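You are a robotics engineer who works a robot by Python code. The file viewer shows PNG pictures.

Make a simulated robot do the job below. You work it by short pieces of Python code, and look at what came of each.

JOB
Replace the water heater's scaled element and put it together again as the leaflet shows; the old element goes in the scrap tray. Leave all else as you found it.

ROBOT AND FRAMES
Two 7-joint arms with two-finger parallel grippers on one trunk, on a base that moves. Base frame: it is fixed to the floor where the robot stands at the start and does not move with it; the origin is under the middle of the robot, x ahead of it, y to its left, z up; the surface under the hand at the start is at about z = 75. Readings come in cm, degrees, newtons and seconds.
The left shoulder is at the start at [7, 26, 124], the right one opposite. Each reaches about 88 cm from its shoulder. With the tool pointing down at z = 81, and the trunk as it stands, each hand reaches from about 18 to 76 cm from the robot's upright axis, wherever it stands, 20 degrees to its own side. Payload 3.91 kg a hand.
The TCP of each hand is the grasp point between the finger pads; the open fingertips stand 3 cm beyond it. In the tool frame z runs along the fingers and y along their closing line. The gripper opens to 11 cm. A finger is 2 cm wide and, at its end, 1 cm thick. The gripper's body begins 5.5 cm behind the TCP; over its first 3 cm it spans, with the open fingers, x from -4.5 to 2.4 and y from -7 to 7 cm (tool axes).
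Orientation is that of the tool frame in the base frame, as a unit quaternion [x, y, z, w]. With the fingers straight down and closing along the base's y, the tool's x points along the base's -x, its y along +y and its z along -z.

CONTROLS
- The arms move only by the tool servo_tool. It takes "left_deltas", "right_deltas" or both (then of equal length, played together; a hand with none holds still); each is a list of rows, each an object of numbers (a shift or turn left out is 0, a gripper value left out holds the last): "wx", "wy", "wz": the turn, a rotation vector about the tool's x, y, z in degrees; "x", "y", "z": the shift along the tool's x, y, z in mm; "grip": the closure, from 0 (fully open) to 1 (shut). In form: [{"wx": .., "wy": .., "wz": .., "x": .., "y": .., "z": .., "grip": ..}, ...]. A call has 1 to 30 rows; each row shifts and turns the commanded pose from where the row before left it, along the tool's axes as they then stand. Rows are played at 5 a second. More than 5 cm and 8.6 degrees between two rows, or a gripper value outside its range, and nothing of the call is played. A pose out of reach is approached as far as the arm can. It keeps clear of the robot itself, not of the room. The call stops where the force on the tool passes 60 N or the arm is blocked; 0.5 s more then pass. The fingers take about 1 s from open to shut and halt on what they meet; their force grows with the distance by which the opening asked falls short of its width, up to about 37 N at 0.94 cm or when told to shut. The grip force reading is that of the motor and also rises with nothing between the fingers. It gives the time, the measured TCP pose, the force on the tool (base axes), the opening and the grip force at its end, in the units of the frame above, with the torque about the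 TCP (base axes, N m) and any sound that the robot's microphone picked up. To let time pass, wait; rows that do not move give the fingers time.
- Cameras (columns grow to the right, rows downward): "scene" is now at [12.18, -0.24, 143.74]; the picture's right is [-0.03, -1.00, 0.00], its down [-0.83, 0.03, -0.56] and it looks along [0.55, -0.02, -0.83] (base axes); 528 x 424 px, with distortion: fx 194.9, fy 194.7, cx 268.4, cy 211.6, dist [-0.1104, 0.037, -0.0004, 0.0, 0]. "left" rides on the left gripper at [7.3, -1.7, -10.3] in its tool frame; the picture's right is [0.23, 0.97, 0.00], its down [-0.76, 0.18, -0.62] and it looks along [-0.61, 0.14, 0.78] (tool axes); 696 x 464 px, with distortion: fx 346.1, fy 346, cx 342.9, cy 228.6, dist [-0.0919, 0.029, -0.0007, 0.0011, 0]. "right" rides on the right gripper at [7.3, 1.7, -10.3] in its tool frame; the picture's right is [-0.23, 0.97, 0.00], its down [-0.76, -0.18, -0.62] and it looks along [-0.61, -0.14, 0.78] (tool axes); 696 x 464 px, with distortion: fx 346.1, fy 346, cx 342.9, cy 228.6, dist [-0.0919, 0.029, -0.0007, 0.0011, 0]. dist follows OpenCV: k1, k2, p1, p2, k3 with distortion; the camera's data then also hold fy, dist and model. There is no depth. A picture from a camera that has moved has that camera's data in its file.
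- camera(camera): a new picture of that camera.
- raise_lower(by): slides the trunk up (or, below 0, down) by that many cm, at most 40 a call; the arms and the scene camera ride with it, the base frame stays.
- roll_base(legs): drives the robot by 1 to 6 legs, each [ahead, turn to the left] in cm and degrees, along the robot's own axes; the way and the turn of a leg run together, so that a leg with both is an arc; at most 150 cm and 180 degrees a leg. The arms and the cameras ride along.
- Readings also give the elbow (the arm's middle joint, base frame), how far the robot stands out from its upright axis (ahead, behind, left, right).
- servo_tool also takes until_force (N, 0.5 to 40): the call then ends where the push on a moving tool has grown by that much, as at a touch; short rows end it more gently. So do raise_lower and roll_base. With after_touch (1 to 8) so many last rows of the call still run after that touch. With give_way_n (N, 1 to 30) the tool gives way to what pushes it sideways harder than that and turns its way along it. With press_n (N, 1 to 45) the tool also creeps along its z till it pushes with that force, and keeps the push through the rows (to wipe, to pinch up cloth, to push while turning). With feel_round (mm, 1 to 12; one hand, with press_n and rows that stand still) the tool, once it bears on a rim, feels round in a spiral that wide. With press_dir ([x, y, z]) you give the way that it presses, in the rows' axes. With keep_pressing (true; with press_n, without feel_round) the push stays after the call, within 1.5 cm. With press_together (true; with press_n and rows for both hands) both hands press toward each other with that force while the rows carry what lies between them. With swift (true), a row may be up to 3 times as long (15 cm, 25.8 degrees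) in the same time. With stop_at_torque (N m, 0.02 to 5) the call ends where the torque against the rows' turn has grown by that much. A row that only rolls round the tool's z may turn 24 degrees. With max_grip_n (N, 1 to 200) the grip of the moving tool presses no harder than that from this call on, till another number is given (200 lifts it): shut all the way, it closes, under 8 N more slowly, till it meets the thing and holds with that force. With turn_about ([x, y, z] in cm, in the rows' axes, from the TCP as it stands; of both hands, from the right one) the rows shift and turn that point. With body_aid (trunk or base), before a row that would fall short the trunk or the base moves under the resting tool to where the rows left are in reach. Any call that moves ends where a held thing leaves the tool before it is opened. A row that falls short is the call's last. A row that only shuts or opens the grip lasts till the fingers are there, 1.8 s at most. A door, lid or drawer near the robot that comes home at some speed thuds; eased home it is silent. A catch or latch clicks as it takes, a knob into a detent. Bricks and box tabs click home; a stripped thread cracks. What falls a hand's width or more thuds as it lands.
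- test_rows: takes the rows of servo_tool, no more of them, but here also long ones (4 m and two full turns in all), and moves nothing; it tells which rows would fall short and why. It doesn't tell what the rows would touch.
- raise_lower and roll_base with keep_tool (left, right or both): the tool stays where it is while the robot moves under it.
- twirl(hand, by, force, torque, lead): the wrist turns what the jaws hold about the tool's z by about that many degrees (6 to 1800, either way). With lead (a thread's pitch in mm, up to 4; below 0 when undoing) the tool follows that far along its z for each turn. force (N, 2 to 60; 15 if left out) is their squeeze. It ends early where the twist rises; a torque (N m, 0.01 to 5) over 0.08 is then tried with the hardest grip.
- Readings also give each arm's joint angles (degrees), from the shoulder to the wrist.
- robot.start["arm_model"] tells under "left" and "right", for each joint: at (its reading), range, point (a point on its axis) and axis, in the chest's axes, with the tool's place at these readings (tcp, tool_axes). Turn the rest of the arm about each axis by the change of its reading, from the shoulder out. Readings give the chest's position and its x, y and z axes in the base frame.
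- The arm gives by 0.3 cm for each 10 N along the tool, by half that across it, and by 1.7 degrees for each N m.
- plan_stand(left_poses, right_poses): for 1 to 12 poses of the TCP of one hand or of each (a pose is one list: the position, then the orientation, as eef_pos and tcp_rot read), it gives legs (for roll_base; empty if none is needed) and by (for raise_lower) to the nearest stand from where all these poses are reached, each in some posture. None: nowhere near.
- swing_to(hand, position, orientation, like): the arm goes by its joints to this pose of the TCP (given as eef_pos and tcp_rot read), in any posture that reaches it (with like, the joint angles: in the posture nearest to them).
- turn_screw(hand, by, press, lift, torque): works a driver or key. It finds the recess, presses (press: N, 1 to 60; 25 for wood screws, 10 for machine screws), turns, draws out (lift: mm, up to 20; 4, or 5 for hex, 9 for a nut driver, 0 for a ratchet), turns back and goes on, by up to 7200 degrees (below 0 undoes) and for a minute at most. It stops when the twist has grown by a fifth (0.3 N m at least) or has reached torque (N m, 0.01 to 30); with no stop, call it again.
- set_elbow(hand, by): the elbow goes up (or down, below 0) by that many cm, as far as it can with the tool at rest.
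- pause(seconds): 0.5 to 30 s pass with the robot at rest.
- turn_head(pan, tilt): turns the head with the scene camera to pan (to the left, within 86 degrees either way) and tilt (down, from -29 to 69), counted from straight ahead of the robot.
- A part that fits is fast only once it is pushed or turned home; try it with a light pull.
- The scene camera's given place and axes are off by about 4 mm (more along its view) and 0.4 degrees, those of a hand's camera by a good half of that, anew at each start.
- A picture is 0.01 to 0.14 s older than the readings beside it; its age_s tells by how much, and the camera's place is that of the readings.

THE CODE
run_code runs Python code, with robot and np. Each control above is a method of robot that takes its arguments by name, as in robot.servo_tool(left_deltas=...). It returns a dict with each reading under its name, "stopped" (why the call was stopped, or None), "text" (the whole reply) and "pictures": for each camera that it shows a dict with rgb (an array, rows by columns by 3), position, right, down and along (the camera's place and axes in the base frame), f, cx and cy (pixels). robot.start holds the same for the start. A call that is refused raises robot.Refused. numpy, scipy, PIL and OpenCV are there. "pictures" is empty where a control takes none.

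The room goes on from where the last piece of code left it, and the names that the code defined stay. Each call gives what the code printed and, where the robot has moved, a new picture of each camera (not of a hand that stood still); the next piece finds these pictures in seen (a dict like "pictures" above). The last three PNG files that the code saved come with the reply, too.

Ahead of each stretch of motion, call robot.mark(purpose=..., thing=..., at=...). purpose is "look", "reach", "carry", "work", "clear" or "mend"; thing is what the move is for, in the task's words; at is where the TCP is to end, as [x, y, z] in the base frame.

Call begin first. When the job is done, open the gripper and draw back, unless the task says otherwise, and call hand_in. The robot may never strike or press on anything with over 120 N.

Request:
begin()

```text
The code runs in /workdir/runs/start0.
time: 0.0
left_eef_pos: [58.58, 23.94, 107.24]
left_tcp_rot: [0.0, 1.0, 0.0, 0.0]
left_contact_force: [-0.3, -0.1, -0.8]
left_wrist_torque: [-0.01, -0.03, -0.01]
left_gripper_width: 10.98
left_grip_force: 0.0
left_joint angles: [109.7, 25.8, -107.2, 83.8, -83.7, 18.5, 146.4]
left_elbow: [40.55, 40.06, 135.14]
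right_eef_pos: [58.78, -23.43, 105.23]
right_tcp_rot: [0.0, 1.0, 0.0, 0.0]
right_contact_force: [0.6, 0.0, -0.8]
right_wrist_torque: [0.0, 0.04, 0.0]
right_gripper_width: 10.99
right_grip_force: 0.0
right_joint angles: [106.5, 25.5, -105.5, 83.2, -83.6, 15.8, 146.6]
right_elbow: [41.39, -39.46, 133.41]
trunk travel left (down, up): [-75.0, 19.0]
robot x, y, heading: [-0.24, -0.05, 0.3]
stands out: [64.1, 28.4, 47.7, 47.4]
chest position: [0.07, -0.05, 123.96]
chest axes: [[1.0, 0.0, -0.0002], [0.0, 1.0, 0.0], [0.0002, 0.0, 1.0]]
head pan, tilt: [-1.9, 56.3]
at 0 s; pictures: scene, right, left
```

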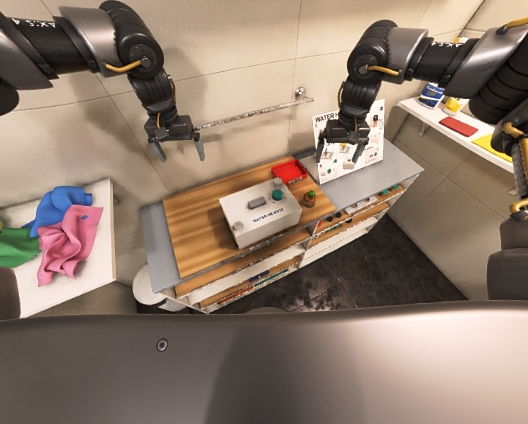

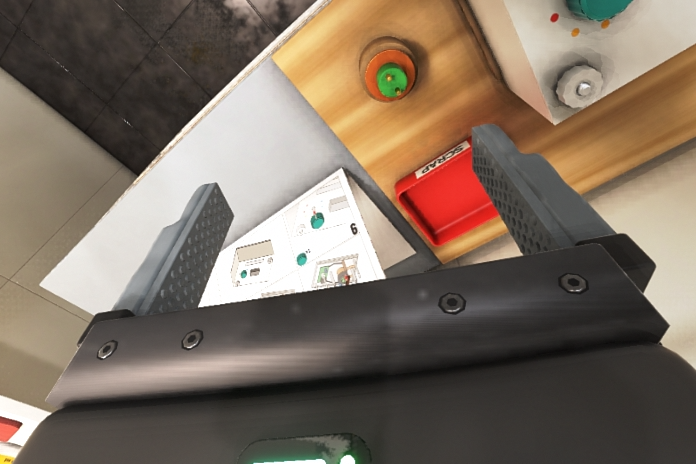

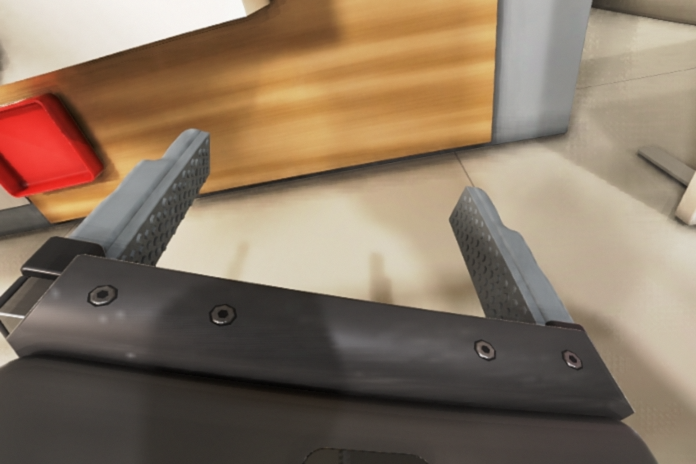

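```python
import cv2, json
from PIL import Image
print(robot.start.keys())
P=robot.start['pictures']
for k,v in P.items():
    print(k,{a:(b if a!='rgb' else b.shape) for a,b in v.items()})
print(robot.start['arm_model'])
def crop(p,x0,y0,x1,y1,s,name):
    im=Image.fromarray(p['rgb']).crop((x0,y0,x1,y1)).resize((int((x1-x0)*s),int((y1-y0)*s)),Image.LANCZOS)
    im.save(name)
crop(P['scene'],200,80,430,270,5,'a.png')
crop(P['right'],180,130,440,320,4,'b.png')
```

```text
dict_keys(['stopped', 'text', 'time', 'left_eef_pos', 'left_tcp_rot', 'left_contact_force', 'left_wrist_torque', 'left_gripper_width', 'left_grip_force', 'left_joint angles', 'left_elbow', 'right_eef_pos', 'right_tcp_rot', 'right_contact_force', 'right_wrist_torque', 'right_gripper_width', 'right_grip_force', 'right_joint angles', 'right_elbow', 'trunk travel left (down, up)', 'robot x, y, heading', 'stands out', 'chest position', 'chest axes', 'head pan, tilt', 'pictures', 'arm_model'])
scene {'position': array([ 12.18,  -0.24, 143.74]), 'right': array([-0.0329, -0.9995,  0.    ]), 'down': array([-0.8314,  0.0274, -0.555 ]), 'along': array([ 0.5547, -0.0183, -0.8318]), 'f': 194.9, 'cx': 268.4, 'cy': 211.6, 'fy': 194.7, 'dist': array([-0.1104,  0.037 , -0.0004,  0.    ,  0.    ]), 'model': 'radial', 'age_s': 0.04, 'rgb': (424, 528, 3)}
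right {'position': array([ 51.46, -21.78, 115.55]), 'right': array([ 0.2268,  0.9739, -0.    ]), 'down': array([ 0.7624, -0.1775,  0.6223]), 'along': array([ 0.6061, -0.1412, -0.7828]), 'f': 346.1, 'cx': 342.9, 'cy': 228.6, 'fy': 346.0, 'dist': array([-0.0919,  0.029 , -0.0007,  0.0011,  0.    ]), 'model': 'radial', 'age_s': 0.038, 'rgb': (464, 696, 3)}
left {'position': array([ 51.36,  22.22, 117.53]), 'right': array([-2.275e-01,  9.738e-01,  9.000e-04]), 'down': array([0.7617, 0.1774, 0.6231]), 'along': array([ 0.6066,  0.1424, -0.7822]), 'f': 346.1, 'cx': 342.9, 'cy': 228.6, 'fy': 346.0, 'dist': array([-0.0919,  0.029 , -0.0007,  0.0011,  0.    ]), 'model': 'radial', 'age_s': 0.035, 'rgb': (464, 696, 3)}
{'left': {'at': [109.71, 25.78, -107.22, 83.81, -83.65, 18.48, 146.38], 'range': [[-66.0, 170.0], [-23.0, 147.0], [-147.0, 147.0], [2.0, 144.0], [-84.0, 84.0], [-115.0, 115.0], [-172.0, 172.0]], 'point': [[6.97, 18.78, 0.01], [6.97, 26.01, 0.01], [16.6, 30.95, 3.46], [40.57, 39.81, 11.08], [56.47, 22.68, 9.63], [58.52, 24.04, 2.28], [58.52, 24.04, -3.22]], 'axis': [[0.0, -1.0, 0.0], [-0.3375, 0.0, 0.9413], [-0.8476, -0.435, -0.3039], [0.2011, 0.2665, -0.9426], [-0.7897, -0.5252, -0.317], [-0.5538, 0.8327, 0.0], [0.0, 0.0, 1.0]], 'slides': [False, False, False, False, False, False, False], 'tcp': [58.52, 24.04, -16.72], 'tool_axes': [[-1.0, -0.0001, 0.0], [-0.0001, 1.0, 0.0], [0.0, 0.0, -1.0]]}, 'right': {'at': [106.53, 25.45, -105.49, 83.18, -83.65, 15.76, 146.59], 'range': [[-66.0, 170.0], [-23.0, 147.0], [-147.0, 147.0], [2.0, 144.0], [-84.0, 84.0], [-115.0, 115.0], [-172.0, 172.0]], 'point': [[6.97, -18.78, 0.01], [6.97, -26.02, 0.01], [16.8, -30.89, 2.93], [41.19, -39.58, 9.31], [56.97, -22.35, 7.68], [58.73, -23.52, 0.22], [58.73, -23.52, -5.28]], 'axis': [[0.0,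 -1.0, 0.0], [0.2848, 0.0, -0.9586], [0.8656, -0.4298, 0.2571], [-0.1644, 0.2411, 0.9565], [0.8033, -0.53, 0.2717], [0.5507, 0.8347, 0.0], [0.0, 0.0, -1.0]], 'slides': [False, False, False, False, False, False, False], 'tcp': [58.73, -23.52, -18.78], 'tool_axes': [[-1.0, 0.0001, 0.0], [0.0001, 1.0, 0.0], [0.0, 0.0, -1.0]]}}
at 0 s; pictures: a.png, b.png
```

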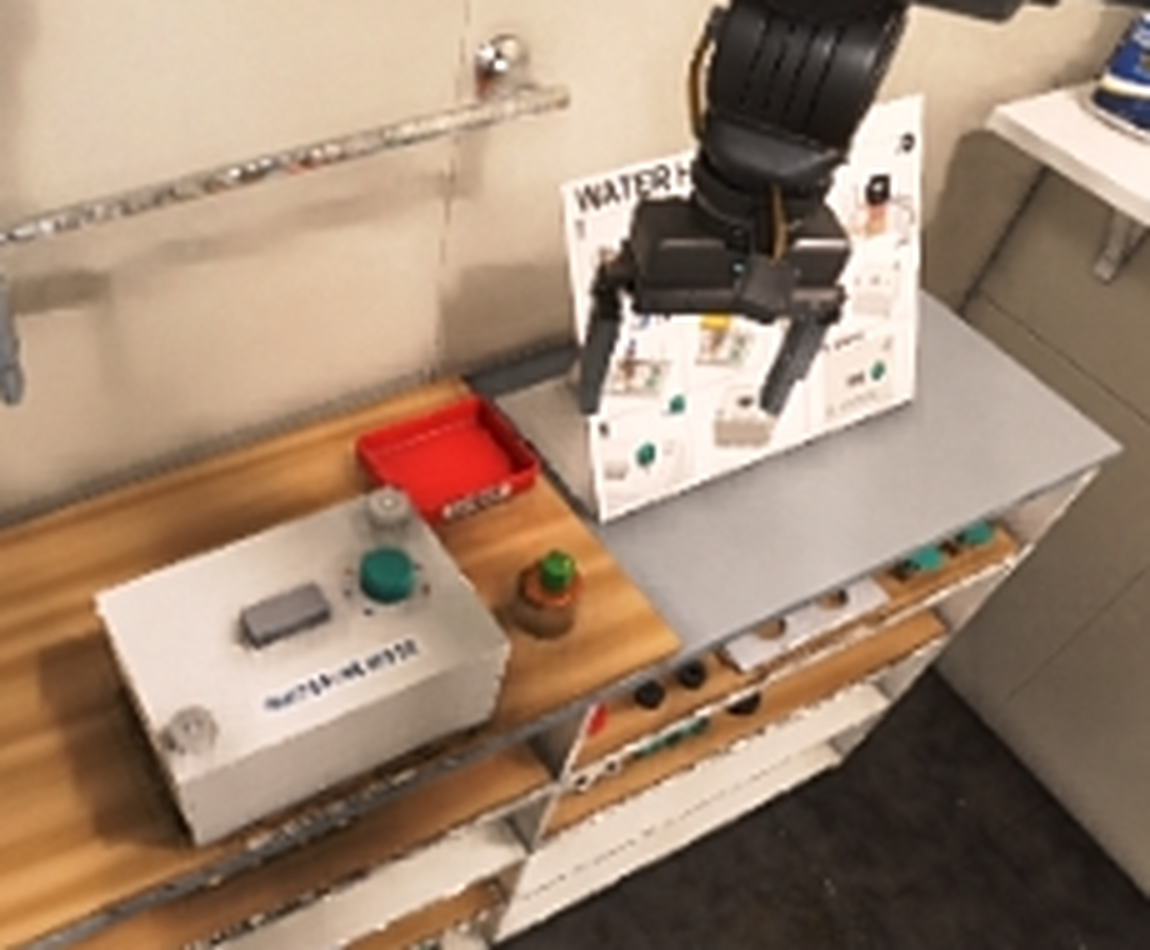

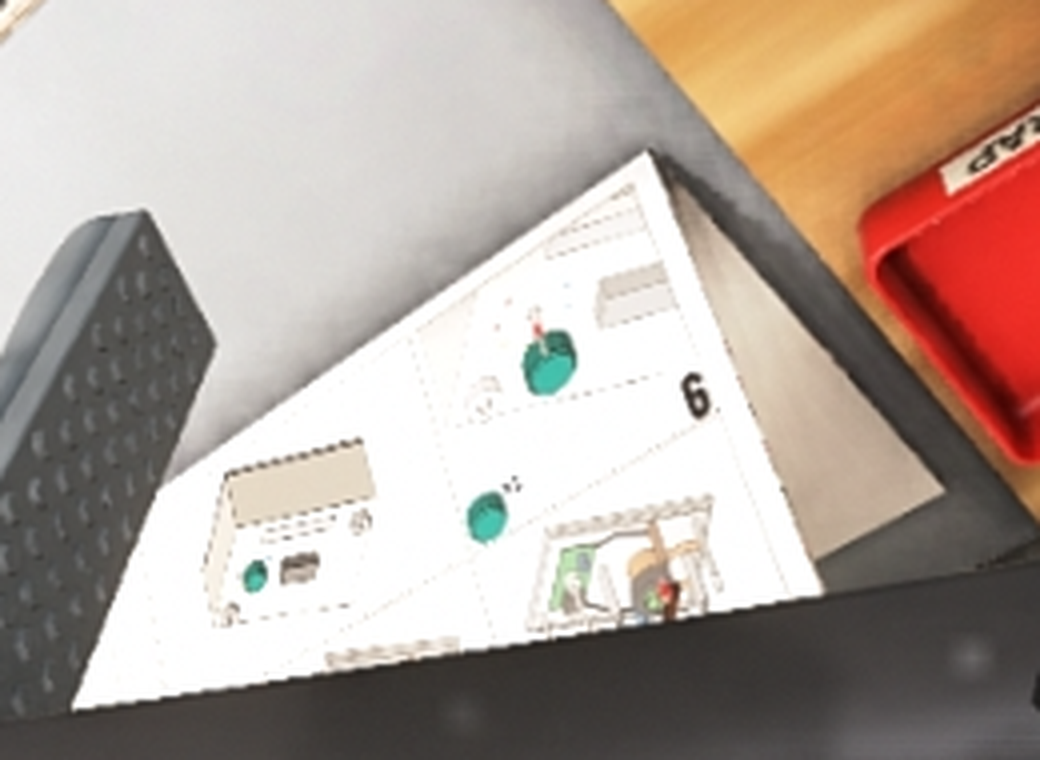

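```python
from scipy.spatial.transform import Rotation as Rot
np.set_printoptions(precision=2,suppress=True,linewidth=160)
def Kd(p): return np.array([[p['f'],0,p['cx']],[0,p.get('fy',p['f']),p['cy']],[0,0,1.]]),np.array(p['dist'],float)
def Rc(p): return np.array([p['right'],p['down'],p['along']],float)
def ray(p,u,v):
    K,d=Kd(p)
    n=cv2.undistortPointsIter(np.array([[[u,v]]],float),K,d,None,None,(cv2.TERM_CRITERIA_COUNT|cv2.TERM_CRITERIA_EPS,100,1e-9))[0,0]
    r=Rc(p).T@np.array([n[0],n[1],1.]); return np.array(p['position'],float),r/np.linalg.norm(r)
def onz(p,u,v,z):
    o,r=ray(p,u,v); return o+r*(z-o[2])/r[2]
def proj(p,X):
    K,d=Kd(p); X=np.atleast_2d(np.array(X,float))
    c=(X-np.array(p['position']))@Rc(p).T
    return cv2.projectPoints(c,np.zeros(3),np.zeros(3),K,d)[0][:,0]
def tri(obs):
    A=np.zeros((3,3));b=np.zeros(3);rs=[]
    for p,u,v in obs:
        o,r=ray(p,u,v);M=np.eye(3)-np.outer(r,r);A+=M;b+=M@o;rs.append((o,M))
    X=np.linalg.solve(A,b)
    return X,[round(float(np.linalg.norm(M@(X-o))),2) for o,M in rs]
S0,R0,L0=P['scene'],P['right'],P['left']
def sc(x,y): return (S0,200+x/5-0.4,80+y/5-0.4)
print('new el top',tri([sc(557,565),(R0,392,82)]))
print('nut R',tri([sc(388,503),(R0,583,88)]))
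print('leaflet corner',tri([sc(603,520),(R0,342,168)]))
print('board corner',tri([sc(680,645),(R0,272,58)]))
print('board back corner',tri([sc(460,378),(R0,441,263)]))
for n,(x,y) in dict(lfBL=(603,520),lfBR=(915,400),cornerR=(1122,447),trayA=(478,398),boxFL=(197,843),boxFR=(495,715)).items():
    print(n,onz(*sc(x,y),75))
for z in (84,86,88):
  print(z,[onz(*sc(*q),z) for q in [(97,598),(172,782),(505,645),(400,485),(188,728),(388,503),(388,568),(285,605)]])
crop(P['right'],330,0,696,260,3,'a.png')
```

```text
new el top (array([ 61.25, -19.25,  82.89]), [0.23, 0.23])
nut R (array([62.91, -5.31, 88.87]), [0.1, 0.1])
leaflet corner (array([ 72.79, -26.77,  75.34]), [0.11, 0.11])
board corner (array([ 57.78, -30.72,  76.14]), [0.28, 0.28])
board back corner (array([ 92.95, -15.16,  75.6 ]), [0.04, 0.04])
lfBL [ 73.18 -26.83  75.  ]
lfBR [ 89.96 -64.94  75.  ]
cornerR [ 82.71 -86.05  75.  ]
trayA [ 90.52 -16.85  75.  ]
boxFL [41.7   9.93 75.  ]
boxFR [ 52.19 -13.94  75.  ]
84 [array([58.43, 17.41, 84.  ]), array([42.38, 10.53, 84.  ]), array([ 52.97, -13.62,  84.  ]), array([69.56, -6.85, 84.  ]), array([46.6 ,  9.65, 84.  ]), array([67.54, -5.71, 84.  ]), array([60.62, -5.31, 84.  ]), array([57.24,  2.8 , 84.  ])]
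86 [array([56.88, 16.81, 86.  ]), array([41.36, 10.16, 86.  ]), array([ 51.6 , -13.17,  86.  ]), array([67.64, -6.62, 86.  ]), array([45.45,  9.32, 86.  ]), array([65.69, -5.53, 86.  ]), array([59.  , -5.14, 86.  ]), array([55.73,  2.7 , 86.  ])]
88 [array([55.33, 16.22, 88.  ]), array([40.35,  9.8 , 88.  ]), array([ 50.24, -12.72,  88.  ]), array([65.72, -6.4 , 88.  ]), array([44.3 ,  8.99, 88.  ]), array([63.84, -5.35, 88.  ]), array([57.38, -4.97, 88.  ]), array([54.22,  2.59, 88.  ])]
at 0 s; pictures: a.png
```

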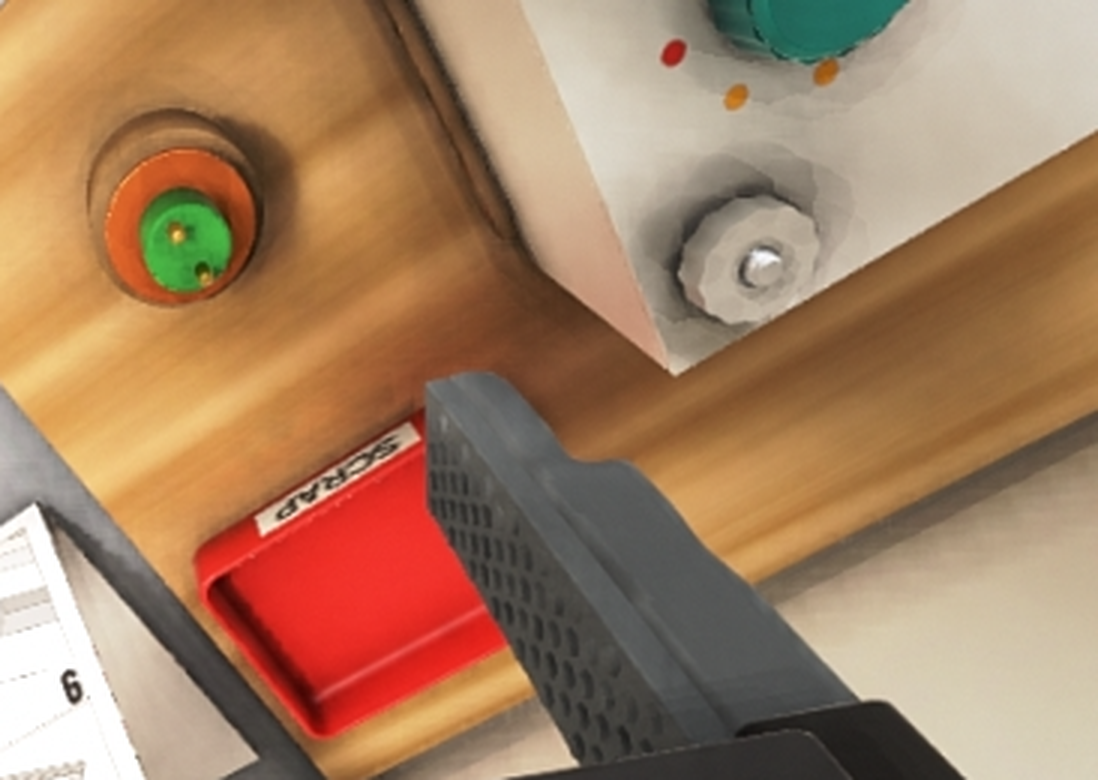

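```python
ST=dict(robot.start)
def upd(r):
    for k,v in r.items():
        if k not in('pictures',): ST[k]=v
    return r
def pose(h): return np.array(ST[h+'_eef_pos'],float),Rot.from_quat(ST[h+'_tcp_rot'])
def brief(r,h=None):
    for hh in ([h] if h else ['left','right']):
        if hh+'_eef_pos' in r:
            R=Rot.from_quat(r[hh+'_tcp_rot']).as_matrix()
            print(hh,'pos',r[hh+'_eef_pos'],'z',R[:,2].round(3).tolist(),'yaw %.1f'%np.degrees(np.arctan2(-R[0,1],R[1,1])),'F',r.get(hh+'_contact_force'),'T',r.get(hh+'_wrist_torque'),'w',r.get(hh+'_gripper_width'),'gf',r.get(hh+'_grip_force'),'q',r.get(hh+'_joint angles'))
    known=set(robot.start.keys())
    print('t',r.get('time'),'stopped',r.get('stopped'),{k:v for k,v in r.items() if k not in known})
DOWN=Rot.from_quat([0,1,0,0])
def down(yaw,pitch=0,roll=0):
    # yaw about base z; pitch>0 tips the fingers forward (along yawed +x)
    return Rot.from_euler('z',yaw,degrees=True)*Rot.from_euler('y',-pitch,degrees=True)*Rot.from_euler('x',roll,degrees=True)*DOWN
def rows_from(poses,grips=None):
    rows=[]
    for i in range(1,len(poses)):
        p0,R0_=poses[i-1];p1,R1=poses[i]
        d=R0_.inv().apply(p1-p0)*10; w=(R0_.inv()*R1).as_rotvec(degrees=True)
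        row=dict(x=float(d[0]),y=float(d[1]),z=float(d[2]),wx=float(w[0]),wy=float(w[1]),wz=float(w[2]))
        if grips is not None and grips[i] is not None: row['grip']=float(np.clip(grips[i],0,1))
        rows.append(row)
    return rows
def path(start,vias,v=4.0,w=7.0,blend=3.0,n=None,ease=True):
    # vias: list of (pos,Rot); corners rounded
    pts=[start]+[(np.array(p,float),R) for p,R in vias]
    dense=[]
    for (p0,Ra),(p1,Rb) in zip(pts[:-1],pts[1:]):
        rv=(Ra.inv()*Rb).as_rotvec()
        L=max(np.linalg.norm(p1-p0)/v,np.degrees(np.linalg.norm(rv))/w,1e-3)
        m=max(2,int(L*20))
        for k in range(m): dense.append((p0+(p1-p0)*k/m,Ra*Rot.from_rotvec(rv*k/m)))
    dense.append(pts[-1])
    X=np.array([d[0] for d in dense]);Q=np.array([d[1].as_quat() for d in dense])
    for i in range(1,len(Q)):
        if Q[i]@Q[i-1]<0:Q[i]*=-1
    N=len(X);hw=int(blend/v*20)
    if len(pts)>2 and hw>0:
        X2=X.copy();Q2=Q.copy()
        for i in range(N):
            k=min(hw,i,N-1-i);X2[i]=X[i-k:i+k+1].mean(0);Q2[i]=Q[i-k:i+k+1].mean(0)
        X,Q=X2,Q2/np.linalg.norm(Q2,axis=1)[:,None]
    T=(N-1)/20
    if n is None: n=max(2,int(np.ceil(T*(1.25 if ease else 1))))
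    t=np.linspace(0,1,n+1)
    if ease:
        a=0.2
        s=np.where(t<a,t*t/(2*a),np.where(t>1-a,(1-a)-(1-t)**2/(2*a),t-a/2))/(1-a)
    else: s=t
    out=[]
    for si in s:
        f=si*(N-1);i=min(int(f),N-2);u=f-i
        q=Q[i]*(1-u)+Q[i+1]*u
        out.append((X[i]*(1-u)+X[i+1]*u,Rot.from_quat(q/np.linalg.norm(q))))
    return out
GR={'left':0.,'right':0.}
def g_of(width): return 1-width/11.0
def plan(h,vias,width=None,gspan=(0,0.7),**kw):
    ps=path(pose(h),vias,**kw);n=len(ps)-1
    gr=None
    if width is not None:
        g1=g_of(width);gr=[GR[h]+(g1-GR[h])*np.clip((i/n-gspan[0])/(gspan[1]-gspan[0]),0,1) for i in range(n+1)]
    return rows_from(ps,gr)
def play(h,rows,**kw):
    r=None
    for i in range(0,len(rows),30):
        r=upd(robot.servo_tool(**{h+'_deltas':rows[i:i+30]},**kw))
        for row in rows[i:i+30]:
            if 'grip' in row: GR[h]=row['grip']
        if r['stopped']: break
    return r
def test(h,rows):
    for i in range(0,1):
        print(robot.test_rows(**{h+'_deltas':rows[:30]})['text'])
nrm=np.array([0.916,0.402,0]);
for (bx,by),(x,y) in [((73,-26.8),(562,187)),((89.9,-64.9),(921,96))]:
    o,r=ray(*sc(x,y)); t_=np.array([0.402,-0.916,0])
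    s=((np.array([bx,by,75])-o)@t_)/(r@t_); X=o+r*s; print(X,(X-np.array([bx,by,75]))@nrm)
for z in (90,100,110): print('shelf',z,onz(S0,398,103,z),onz(S0,512,168,z),' left shelf',onz(S0,112,180,z),onz(S0,116,278,z))
for z in (90,100,110): print('rail',onz(S0,312,99,z),onz(S0,200,127,z),onz(S0,312,99,z)@nrm)
```

```text
[ 87.04 -20.64 100.69] 15.342196239713166
[104.02 -58.7  100.9 ] 15.429047071514038
shelf 90 [122.67 -80.55  90.  ] [  66.95 -106.33   90.  ]  left shelf [65.24 60.56 90.  ] [26.63 42.82 90.  ]
shelf 100 [102.11 -65.6  100.  ] [ 56.76 -86.59 100.  ]  left shelf [ 55.36  49.24 100.  ] [ 23.94  34.81 100.  ]
shelf 110 [ 81.55 -50.66 110.  ] [ 46.57 -66.85 110.  ]  left shelf [ 45.49  37.93 110.  ] [ 21.25  26.79 110.  ]
rail [125.22 -29.11  90.  ] [98.86 30.37 90.  ] 102.99832513484806
rail [104.18 -23.74 100.  ] [ 82.73  24.67 100.  ] 85.89041200964374
rail [ 83.15 -18.37 110.  ] [ 66.6   18.98 110.  ] 68.7824988844394
at 0 s; pictures: none, as the robot has not moved
```

```python
CAMT={'right':(np.array([7.3,1.7,-10.3]),None),'left':(np.array([7.3,-1.7,-10.3]),None)}
for h,p in (('right',R0),('left',L0)):
    pos=np.array(robot.start[h+'_eef_pos']);R=Rot.from_quat(robot.start[h+'_tcp_rot'])
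    CAMT[h]=(R.inv().apply(p['position']-pos),R.inv().apply(Rc(p)))
def vcam(h,pos,R):
    p=dict(R0); c,A=CAMT[h]; A=R.apply(A)
    p.update(position=np.array(pos)+R.apply(c),right=A[0],down=A[1],along=A[2]); return p
LC=np.array([[73,-26.8,75],[89.9,-64.9,75],[104,-58.7,100.9],[87,-20.6,100.7]])
C=LC.mean(0);ln=np.array([-0.785,-0.345,0.515])
for dist,yaw,pit in [(33,30,35),(33,35,37),(36,30,37),(30,30,37)]:
    R=down(yaw,pit);cp=C+ln*dist;pos=cp-R.apply(CAMT['right'][0])
    print(dist,yaw,pit,pos,proj(vcam('right',pos,R),LC).round().tolist())
R=down(30,37);posA=C+ln*34-R.apply(CAMT['right'][0])
rows=plan('right',[(posA,R)]);print(len(rows));test('right',rows)
```

```text
33 30 35 [ 73.71 -49.61 100.64] [[557.0, -70.0], [91.0, 15.0], [174.0, 317.0], [564.0, 259.0]]
33 35 37 [ 73.39 -48.57 101.06] [[528.0, -64.0], [44.0, -17.0], [136.0, 309.0], [524.0, 254.0]]
36 30 37 [ 71.48 -50.57 102.6 ] [[539.0, -69.0], [104.0, 11.0], [185.0, 294.0], [545.0, 238.0]]
30 30 37 [ 76.19 -48.5   99.51] [[586.0, -117.0], [54.0, -15.0], [160.0, 320.0], [579.0, 257.0]]
10
every row is in reach
at 0 s; pictures: scene
```

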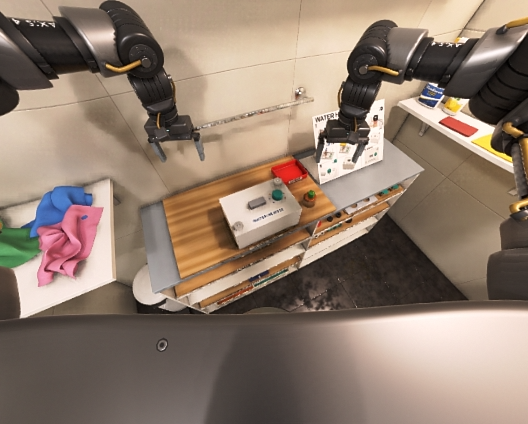

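```python
R=down(30,27);posA=C+ln*34-R.apply(CAMT['right'][0])
print(posA,proj(vcam('right',posA,R),LC).round().tolist())
robot.mark(purpose='look',thing='leaflet',at=posA.tolist())
r=play('right',plan('right',[(posA,R)]));brief(r,'right')
def rect(p,name,W=1400,H=1000,Q=None):
    Q=LC if Q is None else Q
    u,v=np.meshgrid(np.linspace(-0.03,1.03,W),np.linspace(-0.03,1.03,H))
    X=Q[3]+u[...,None]*(Q[2]-Q[3])+v[...,None]*(Q[0]-Q[3])
    m=proj(p,X.reshape(-1,3)).reshape(H,W,2).astype(np.float32)
    im=cv2.remap(p['rgb'],m[...,0],m[...,1],cv2.INTER_LANCZOS4)
    if name: Image.fromarray(im).save(name)
    return im
LF1=r['pictures']['right'];_=rect(LF1,'a.png')
```

```text
[ 72.32 -50.31  99.54] [[547.0, 6.0], [128.0, 73.0], [180.0, 358.0], [572.0, 308.0]]
right pos [72.28, -50.42, 99.44] z [0.392, 0.23, -0.891] yaw 30.0 F [0.8, -0.2, -0.2] T [-0.05, 0.0, 0.0] w 10.99 gf 0.1 q [97.0, 38.1, -122.3, 37.9, -47.3, 35.3, 76.4]
t 2.5 stopped None {"right joints allow a turn about the tool's z of": [120.0, -270.0]}
Traceback (most recent call last):
  File "code5", line 14, in <module>
    LF1=r['pictures']['right'];_=rect(LF1,'a.png')
        ~~~~~~~~~~~~~^^^^^^^^^
KeyError: 'right'
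at 2 s; pictures: scene, right
```

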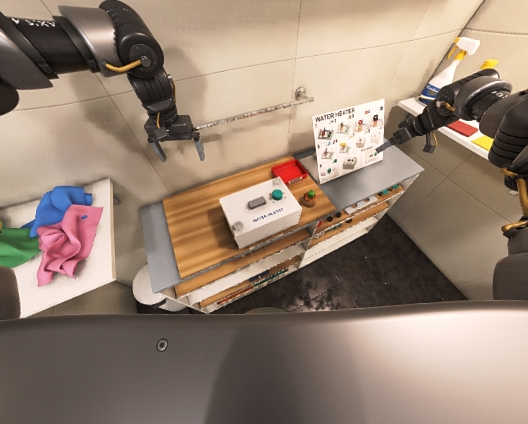

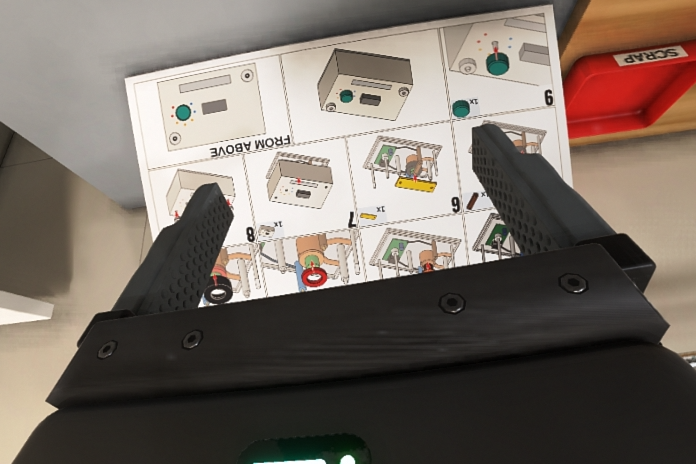

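```python
def rect(p,name,W=1400,H=1000,Q=None,ur=(-0.03,1.03),vr=(-0.03,1.03)):
    Q=LC if Q is None else Q
    u,v=np.meshgrid(np.linspace(*ur,W),np.linspace(*vr,H))
    X=Q[3]+u[...,None]*(Q[2]-Q[3])+v[...,None]*(Q[0]-Q[3])
    K,d=Kd(p);c=(X-np.array(p['position']))@Rc(p).T
    x=c[...,0]/c[...,2];y=c[...,1]/c[...,2];r2=x*x+y*y;k=1+d[0]*r2+d[1]*r2*r2
    mx=K[0,0]*(x*k+2*d[2]*x*y+d[3]*(r2+2*x*x))+K[0,2];my=K[1,1]*(y*k+d[2]*(r2+2*y*y)+2*d[3]*x*y)+K[1,2]
    im=cv2.remap(p['rgb'],mx.astype(np.float32),my.astype(np.float32),cv2.INTER_LANCZOS4)
    if name: Image.fromarray(im).save(name)
    return im
LF1=seen['right'];S1=seen['scene'];_=rect(LF1,'a.png',1600,1130)
crop(S1,300,90,400,190,10,'b.png')
```

```text
at 2 s; pictures: a.png, b.png
```

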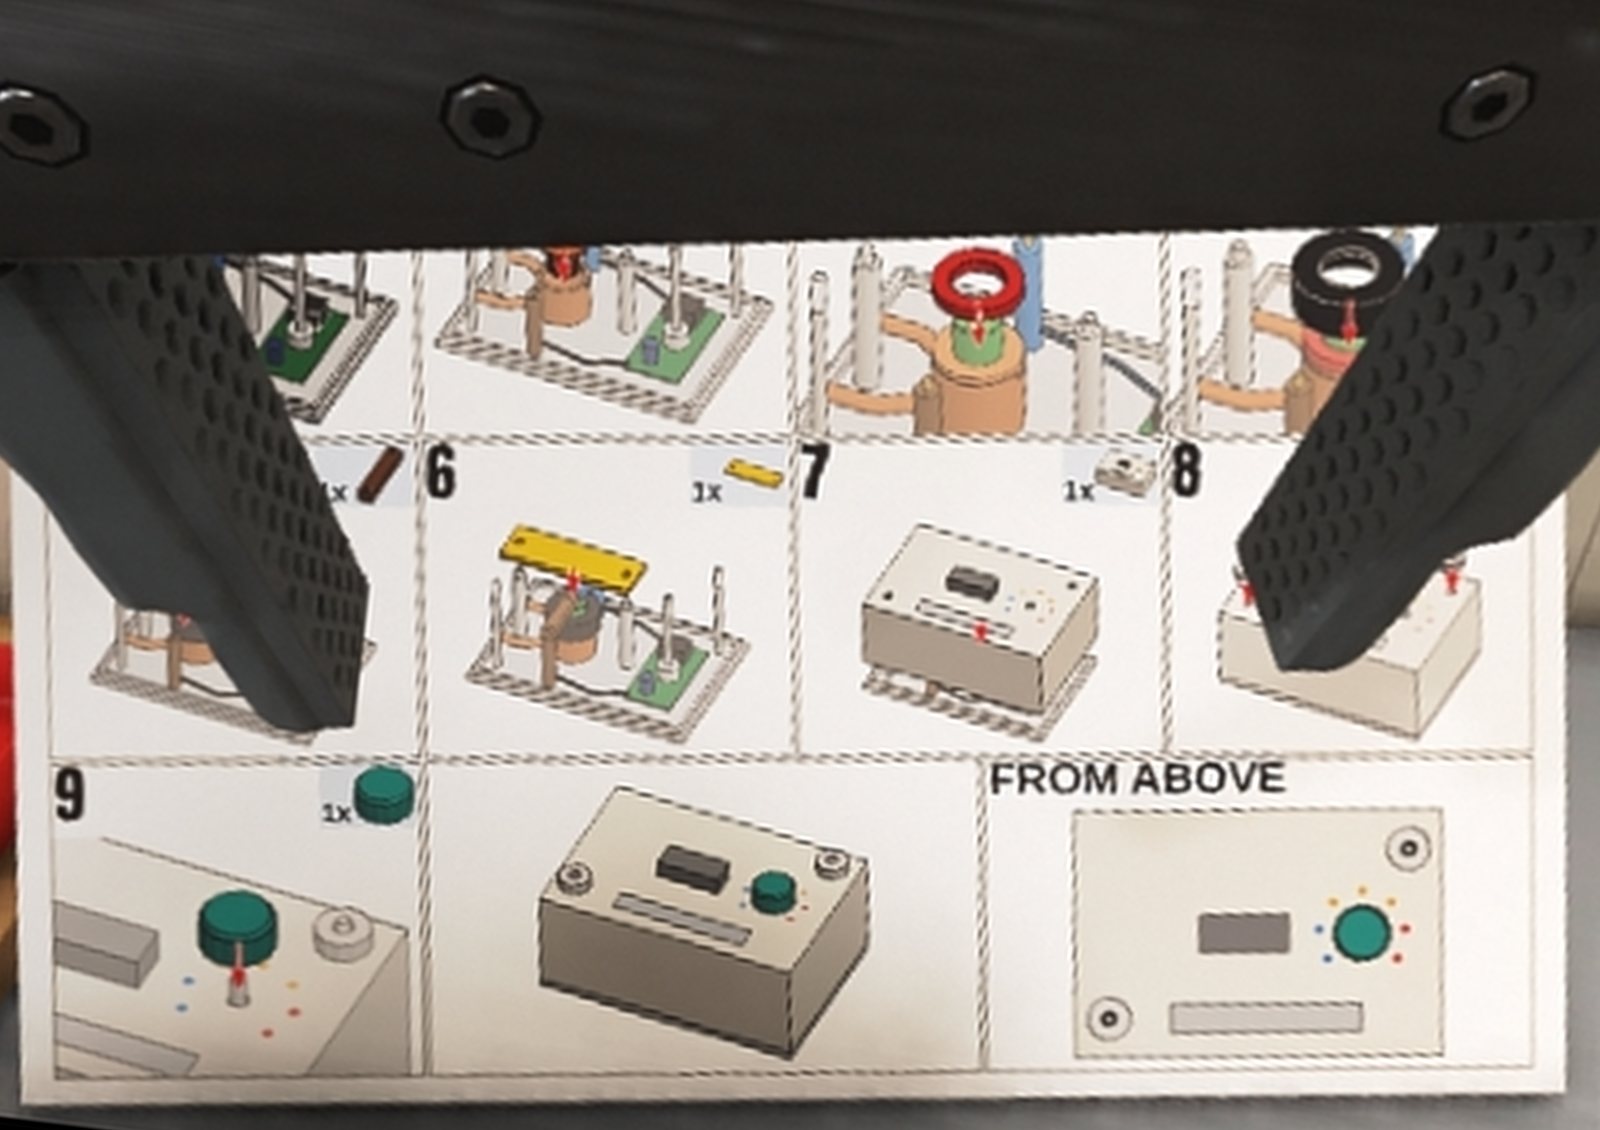

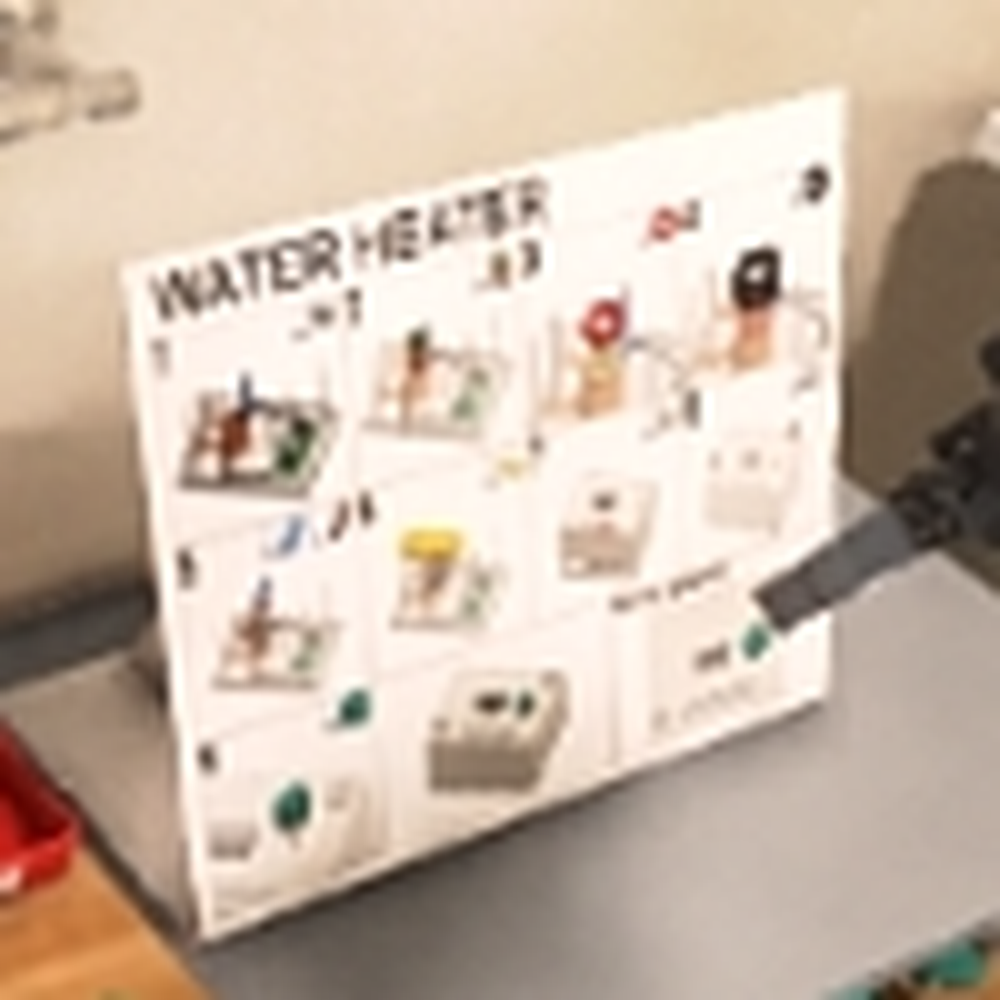

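```python
from scipy.optimize import least_squares
def LP(u,v): return LC[3]+u*(LC[2]-LC[3])+v*(LC[0]-LC[3])
pts=np.array([LP(0,0.08),LP(0,0.68),LP(1,0.08),LP(1,0.42)])
tg=np.array([[480,215],[490,10],[10,215],[10,90]])
def f(x):
    R=down(x[3],x[4],x[5]);pc=vcam('right',x[:3],R)
    d=(pc['position']-LP(0.4,0.35));d/=np.linalg.norm(d)
    return np.r_[(proj(pc,pts)-tg).ravel(),(d-ln)*150,x[5]*1.5]
s=least_squares(f,np.r_[posA,30,45,0]);x=s.x;print(x,s.fun.round())
RB=down(*x[3:]);posB=x[:3]
print('dist to sheet',(posB-C)@ln)
rows=plan('right',[(posB,RB)]);print(len(rows));test('right',rows)
```

```text
[ 75.79 -42.1  105.36  44.35  33.28  -6.25] [ -4.  -2.   4.   4.  11.  -1. -11.   3.   5.   2.   9.  -9.]
dist to sheet 18.72442958141663
4
every row is in reach
at 2 s; pictures: scene
```

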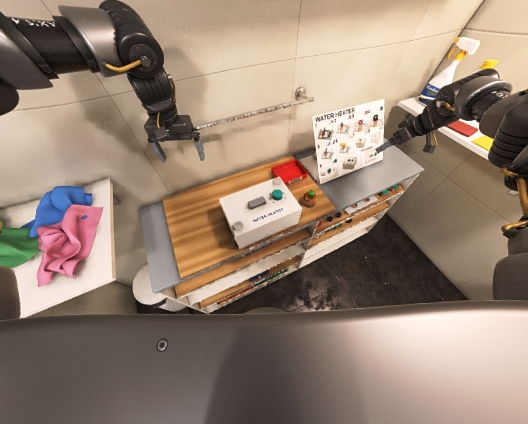

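```python
robot.mark(purpose='look',thing='leaflet',at=posB.tolist())
r=play('right',rows);brief(r,'right')
LF2=robot.camera(camera='right')['pictures']['right']
_=rect(LF2,'a.png',1500,1100,ur=(0,0.52),vr=(0.05,0.7))
_=rect(LF2,'b.png',1500,1100,ur=(0.48,1),vr=(0.05,0.7))
```

```text
right pos [75.47, -42.15, 105.55] z [0.466, 0.302, -0.832] yaw 40.9 F [-1.0, 0.2, -0.1] T [0.0, -0.05, -0.02] w 10.99 gf 0.0 q [102.1, 36.9, -116.6, 47.8, -46.4, 29.2, 72.8]
t 3.9 stopped None {"right joints allow a turn about the tool's z of": [150.0, -270.0]}
at 4 s; pictures: scene, right, a.png, b.png
```

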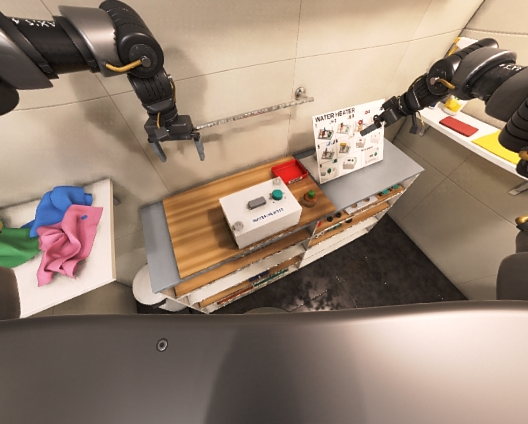

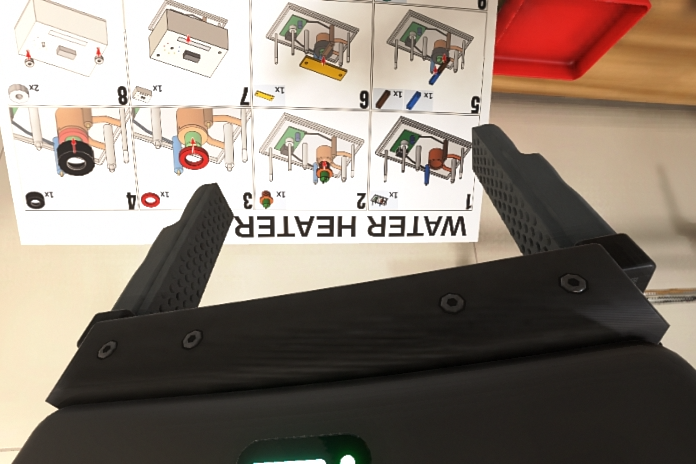

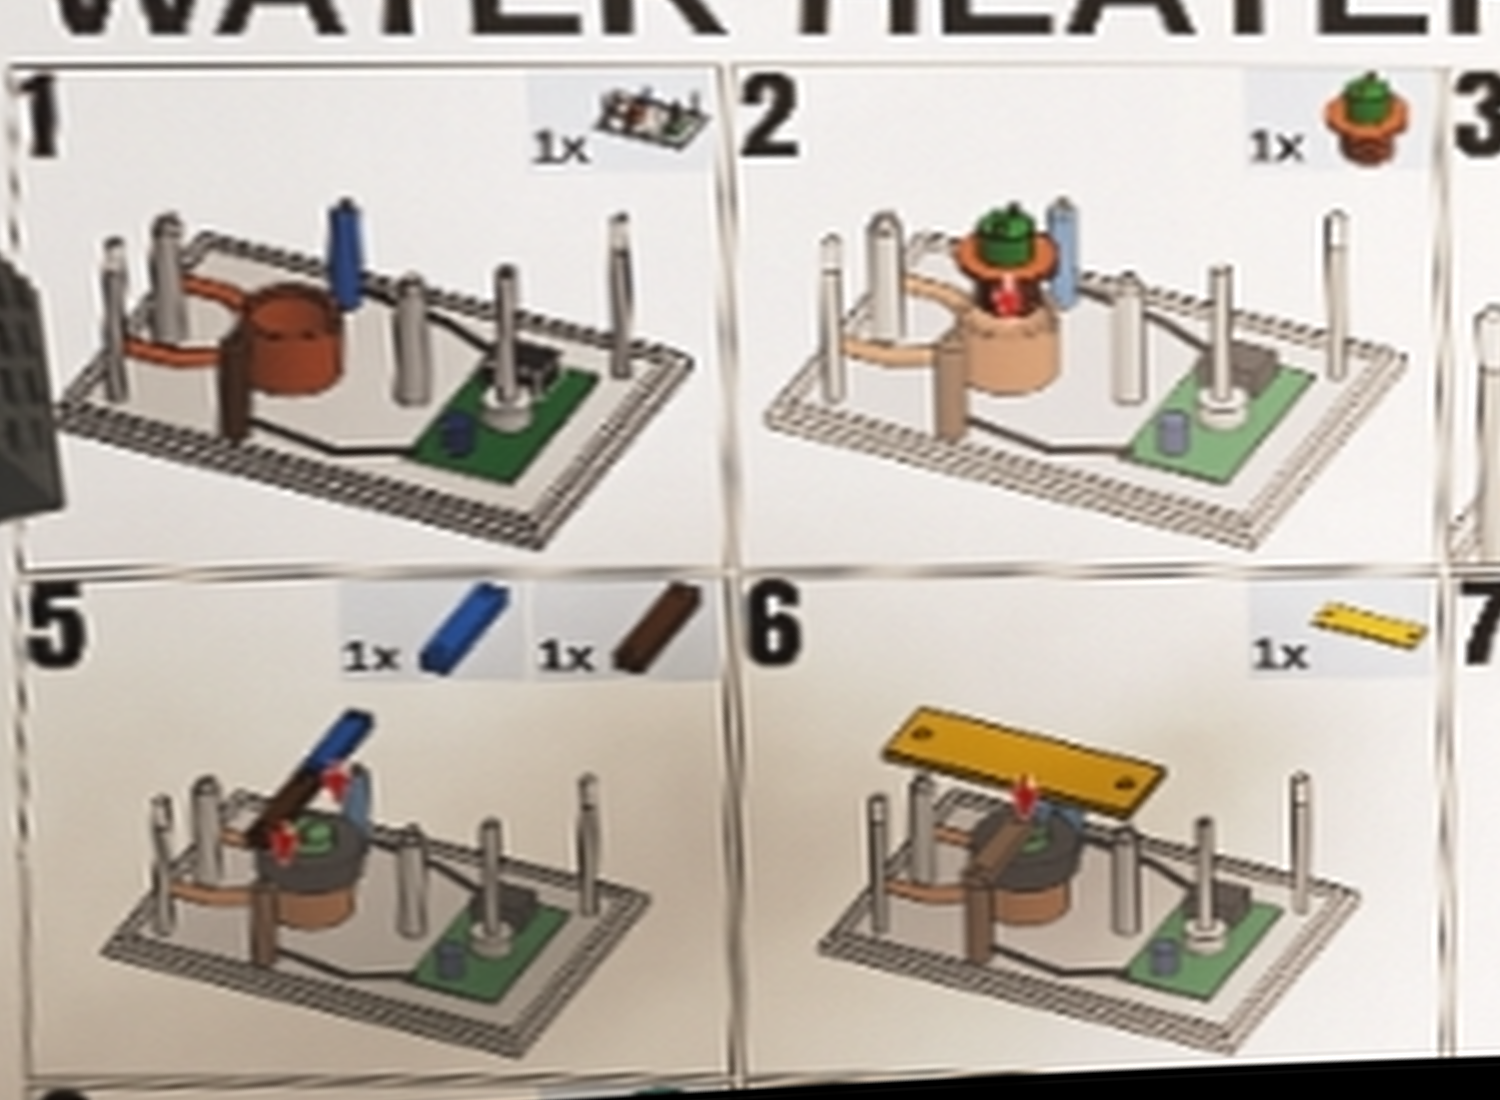

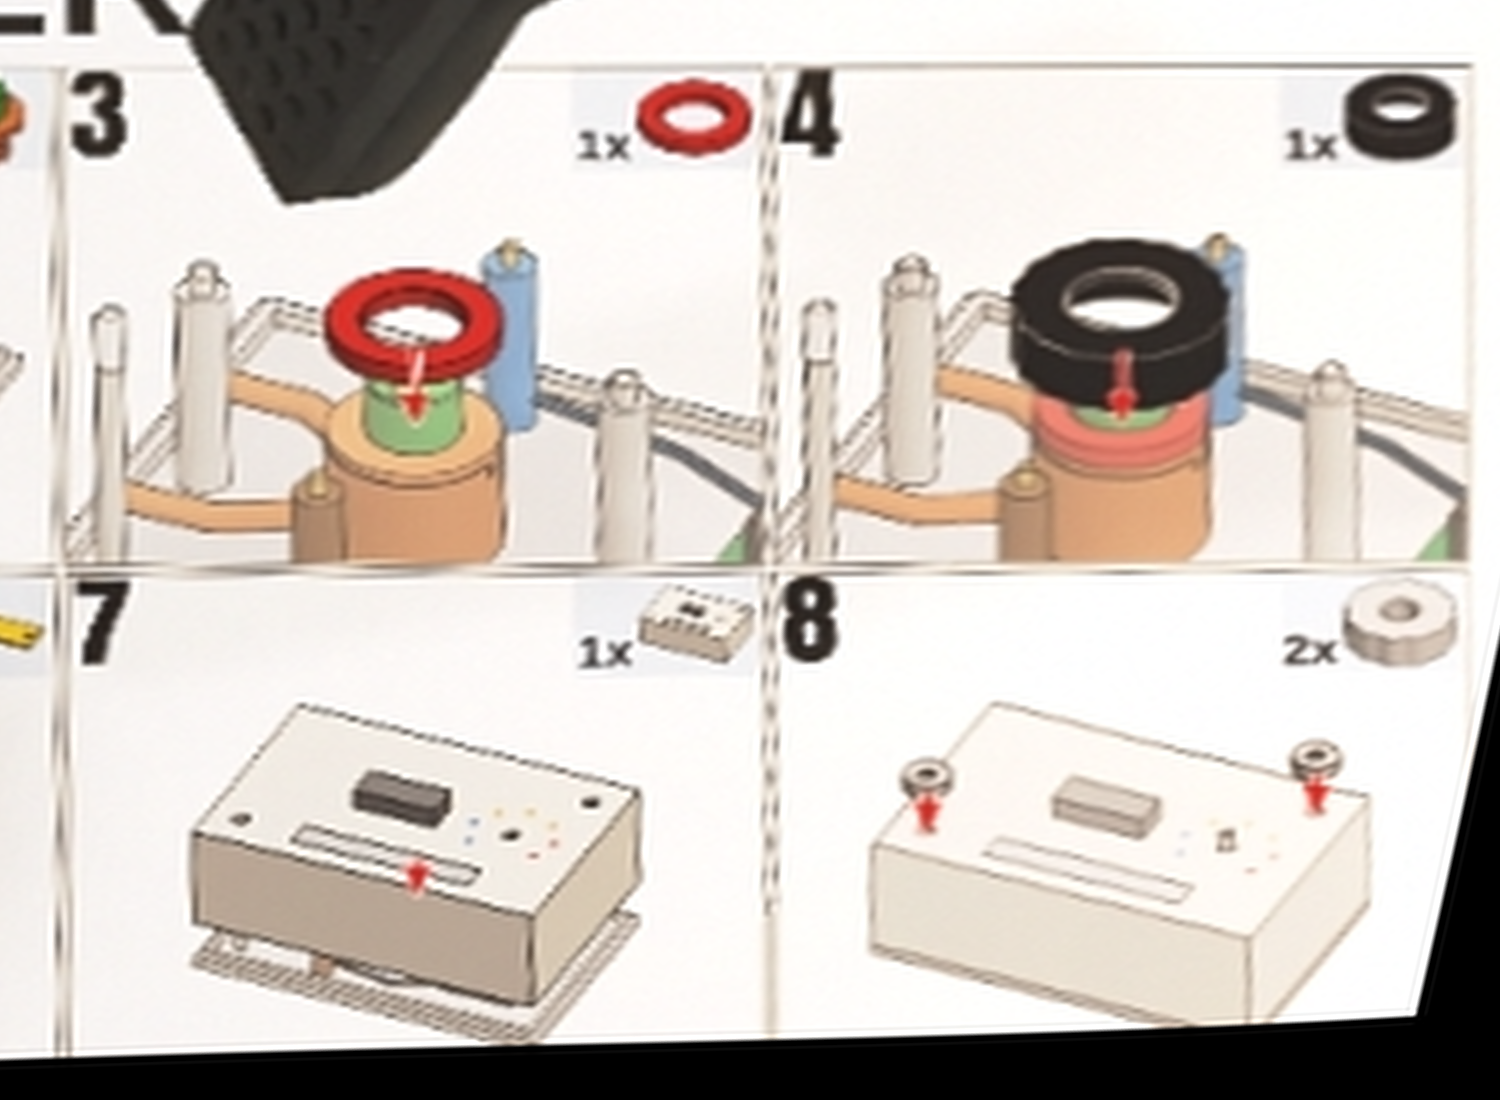

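```python
YAW=23.7
def setyaw(y):
    global YAW,EN,EL
    YAW=y;EN=np.array([np.cos(np.radians(y)),np.sin(np.radians(y)),0]);EL=np.array([-EN[1],EN[0],0])
setyaw(23.7)
def W(n,l,z): return EN*n+EL*l+np.array([0,0,z])
def NL(X): X=np.array(X,float);return np.array([X@EN,X@EL,X[2]])
def projN(p,X):
    K,d=Kd(p);c=(X-np.array(p['position']))@Rc(p).T
    x=c[...,0]/c[...,2];y=c[...,1]/c[...,2];r2=x*x+y*y;k=1+d[0]*r2+d[1]*r2*r2
    mx=K[0,0]*(x*k+2*d[2]*x*y+d[3]*(r2+2*x*x))+K[0,2];my=K[1,1]*(y*k+d[2]*(r2+2*y*y)+2*d[3]*x*y)+K[1,2]
    bad=(c[...,2]<=0)|(r2>4);mx=np.where(bad,-99,mx);my=np.where(bad,-99,my)
    return mx,my
def top(p,z,n0,n1,l0,l1,s,name=None,grid=5):
    # up = +n, left = +l
    l,n=np.meshgrid(l1-np.arange(int((l1-l0)*s))/s,n1-np.arange(int((n1-n0)*s))/s)
    X=n[...,None]*EN+l[...,None]*EL+np.array([0,0,z])
    mx,my=projN(p,X)
    im=cv2.remap(p['rgb'],mx.astype(np.float32),my.astype(np.float32),cv2.INTER_CUBIC)
    if grid:
        ov=im.copy()
        for a in np.arange(np.ceil(n0/grid)*grid,n1,grid):
            y=int(round((n1-a)*s));cv2.line(ov,(0,y),(im.shape[1],y),(0,255,255),1)
        for a in np.arange(np.ceil(l0/grid)*grid,l1,grid):
            x=int(round((l1-a)*s));cv2.line(ov,(x,0),(x,im.shape[0]),(0,255,255),1)
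        im=cv2.addWeighted(ov,0.35,im,0.65,0)
        for a in np.arange(np.ceil(n0/grid)*grid,n1,grid):
            cv2.putText(im,'%g'%a,(2,int((n1-a)*s)-2),0,0.45,(255,0,255),1)
        for a in np.arange(np.ceil(l0/grid)*grid,l1,grid):
            cv2.putText(im,'%g'%a,(int((l1-a)*s)+2,12),0,0.45,(255,0,255),1)
    if name: Image.fromarray(im).save(name)
    return im
S1=seen['scene']
_=top(S1,75.8,30,90,-70,30,14,'a.png')
_=top(S1,87.5,35,65,-40,0,30,'b.png',grid=2)
_=top(R0,75.8,35,85,-65,-15,20,'c.png')
```

```text
at 4 s; pictures: a.png, b.png, c.png
```

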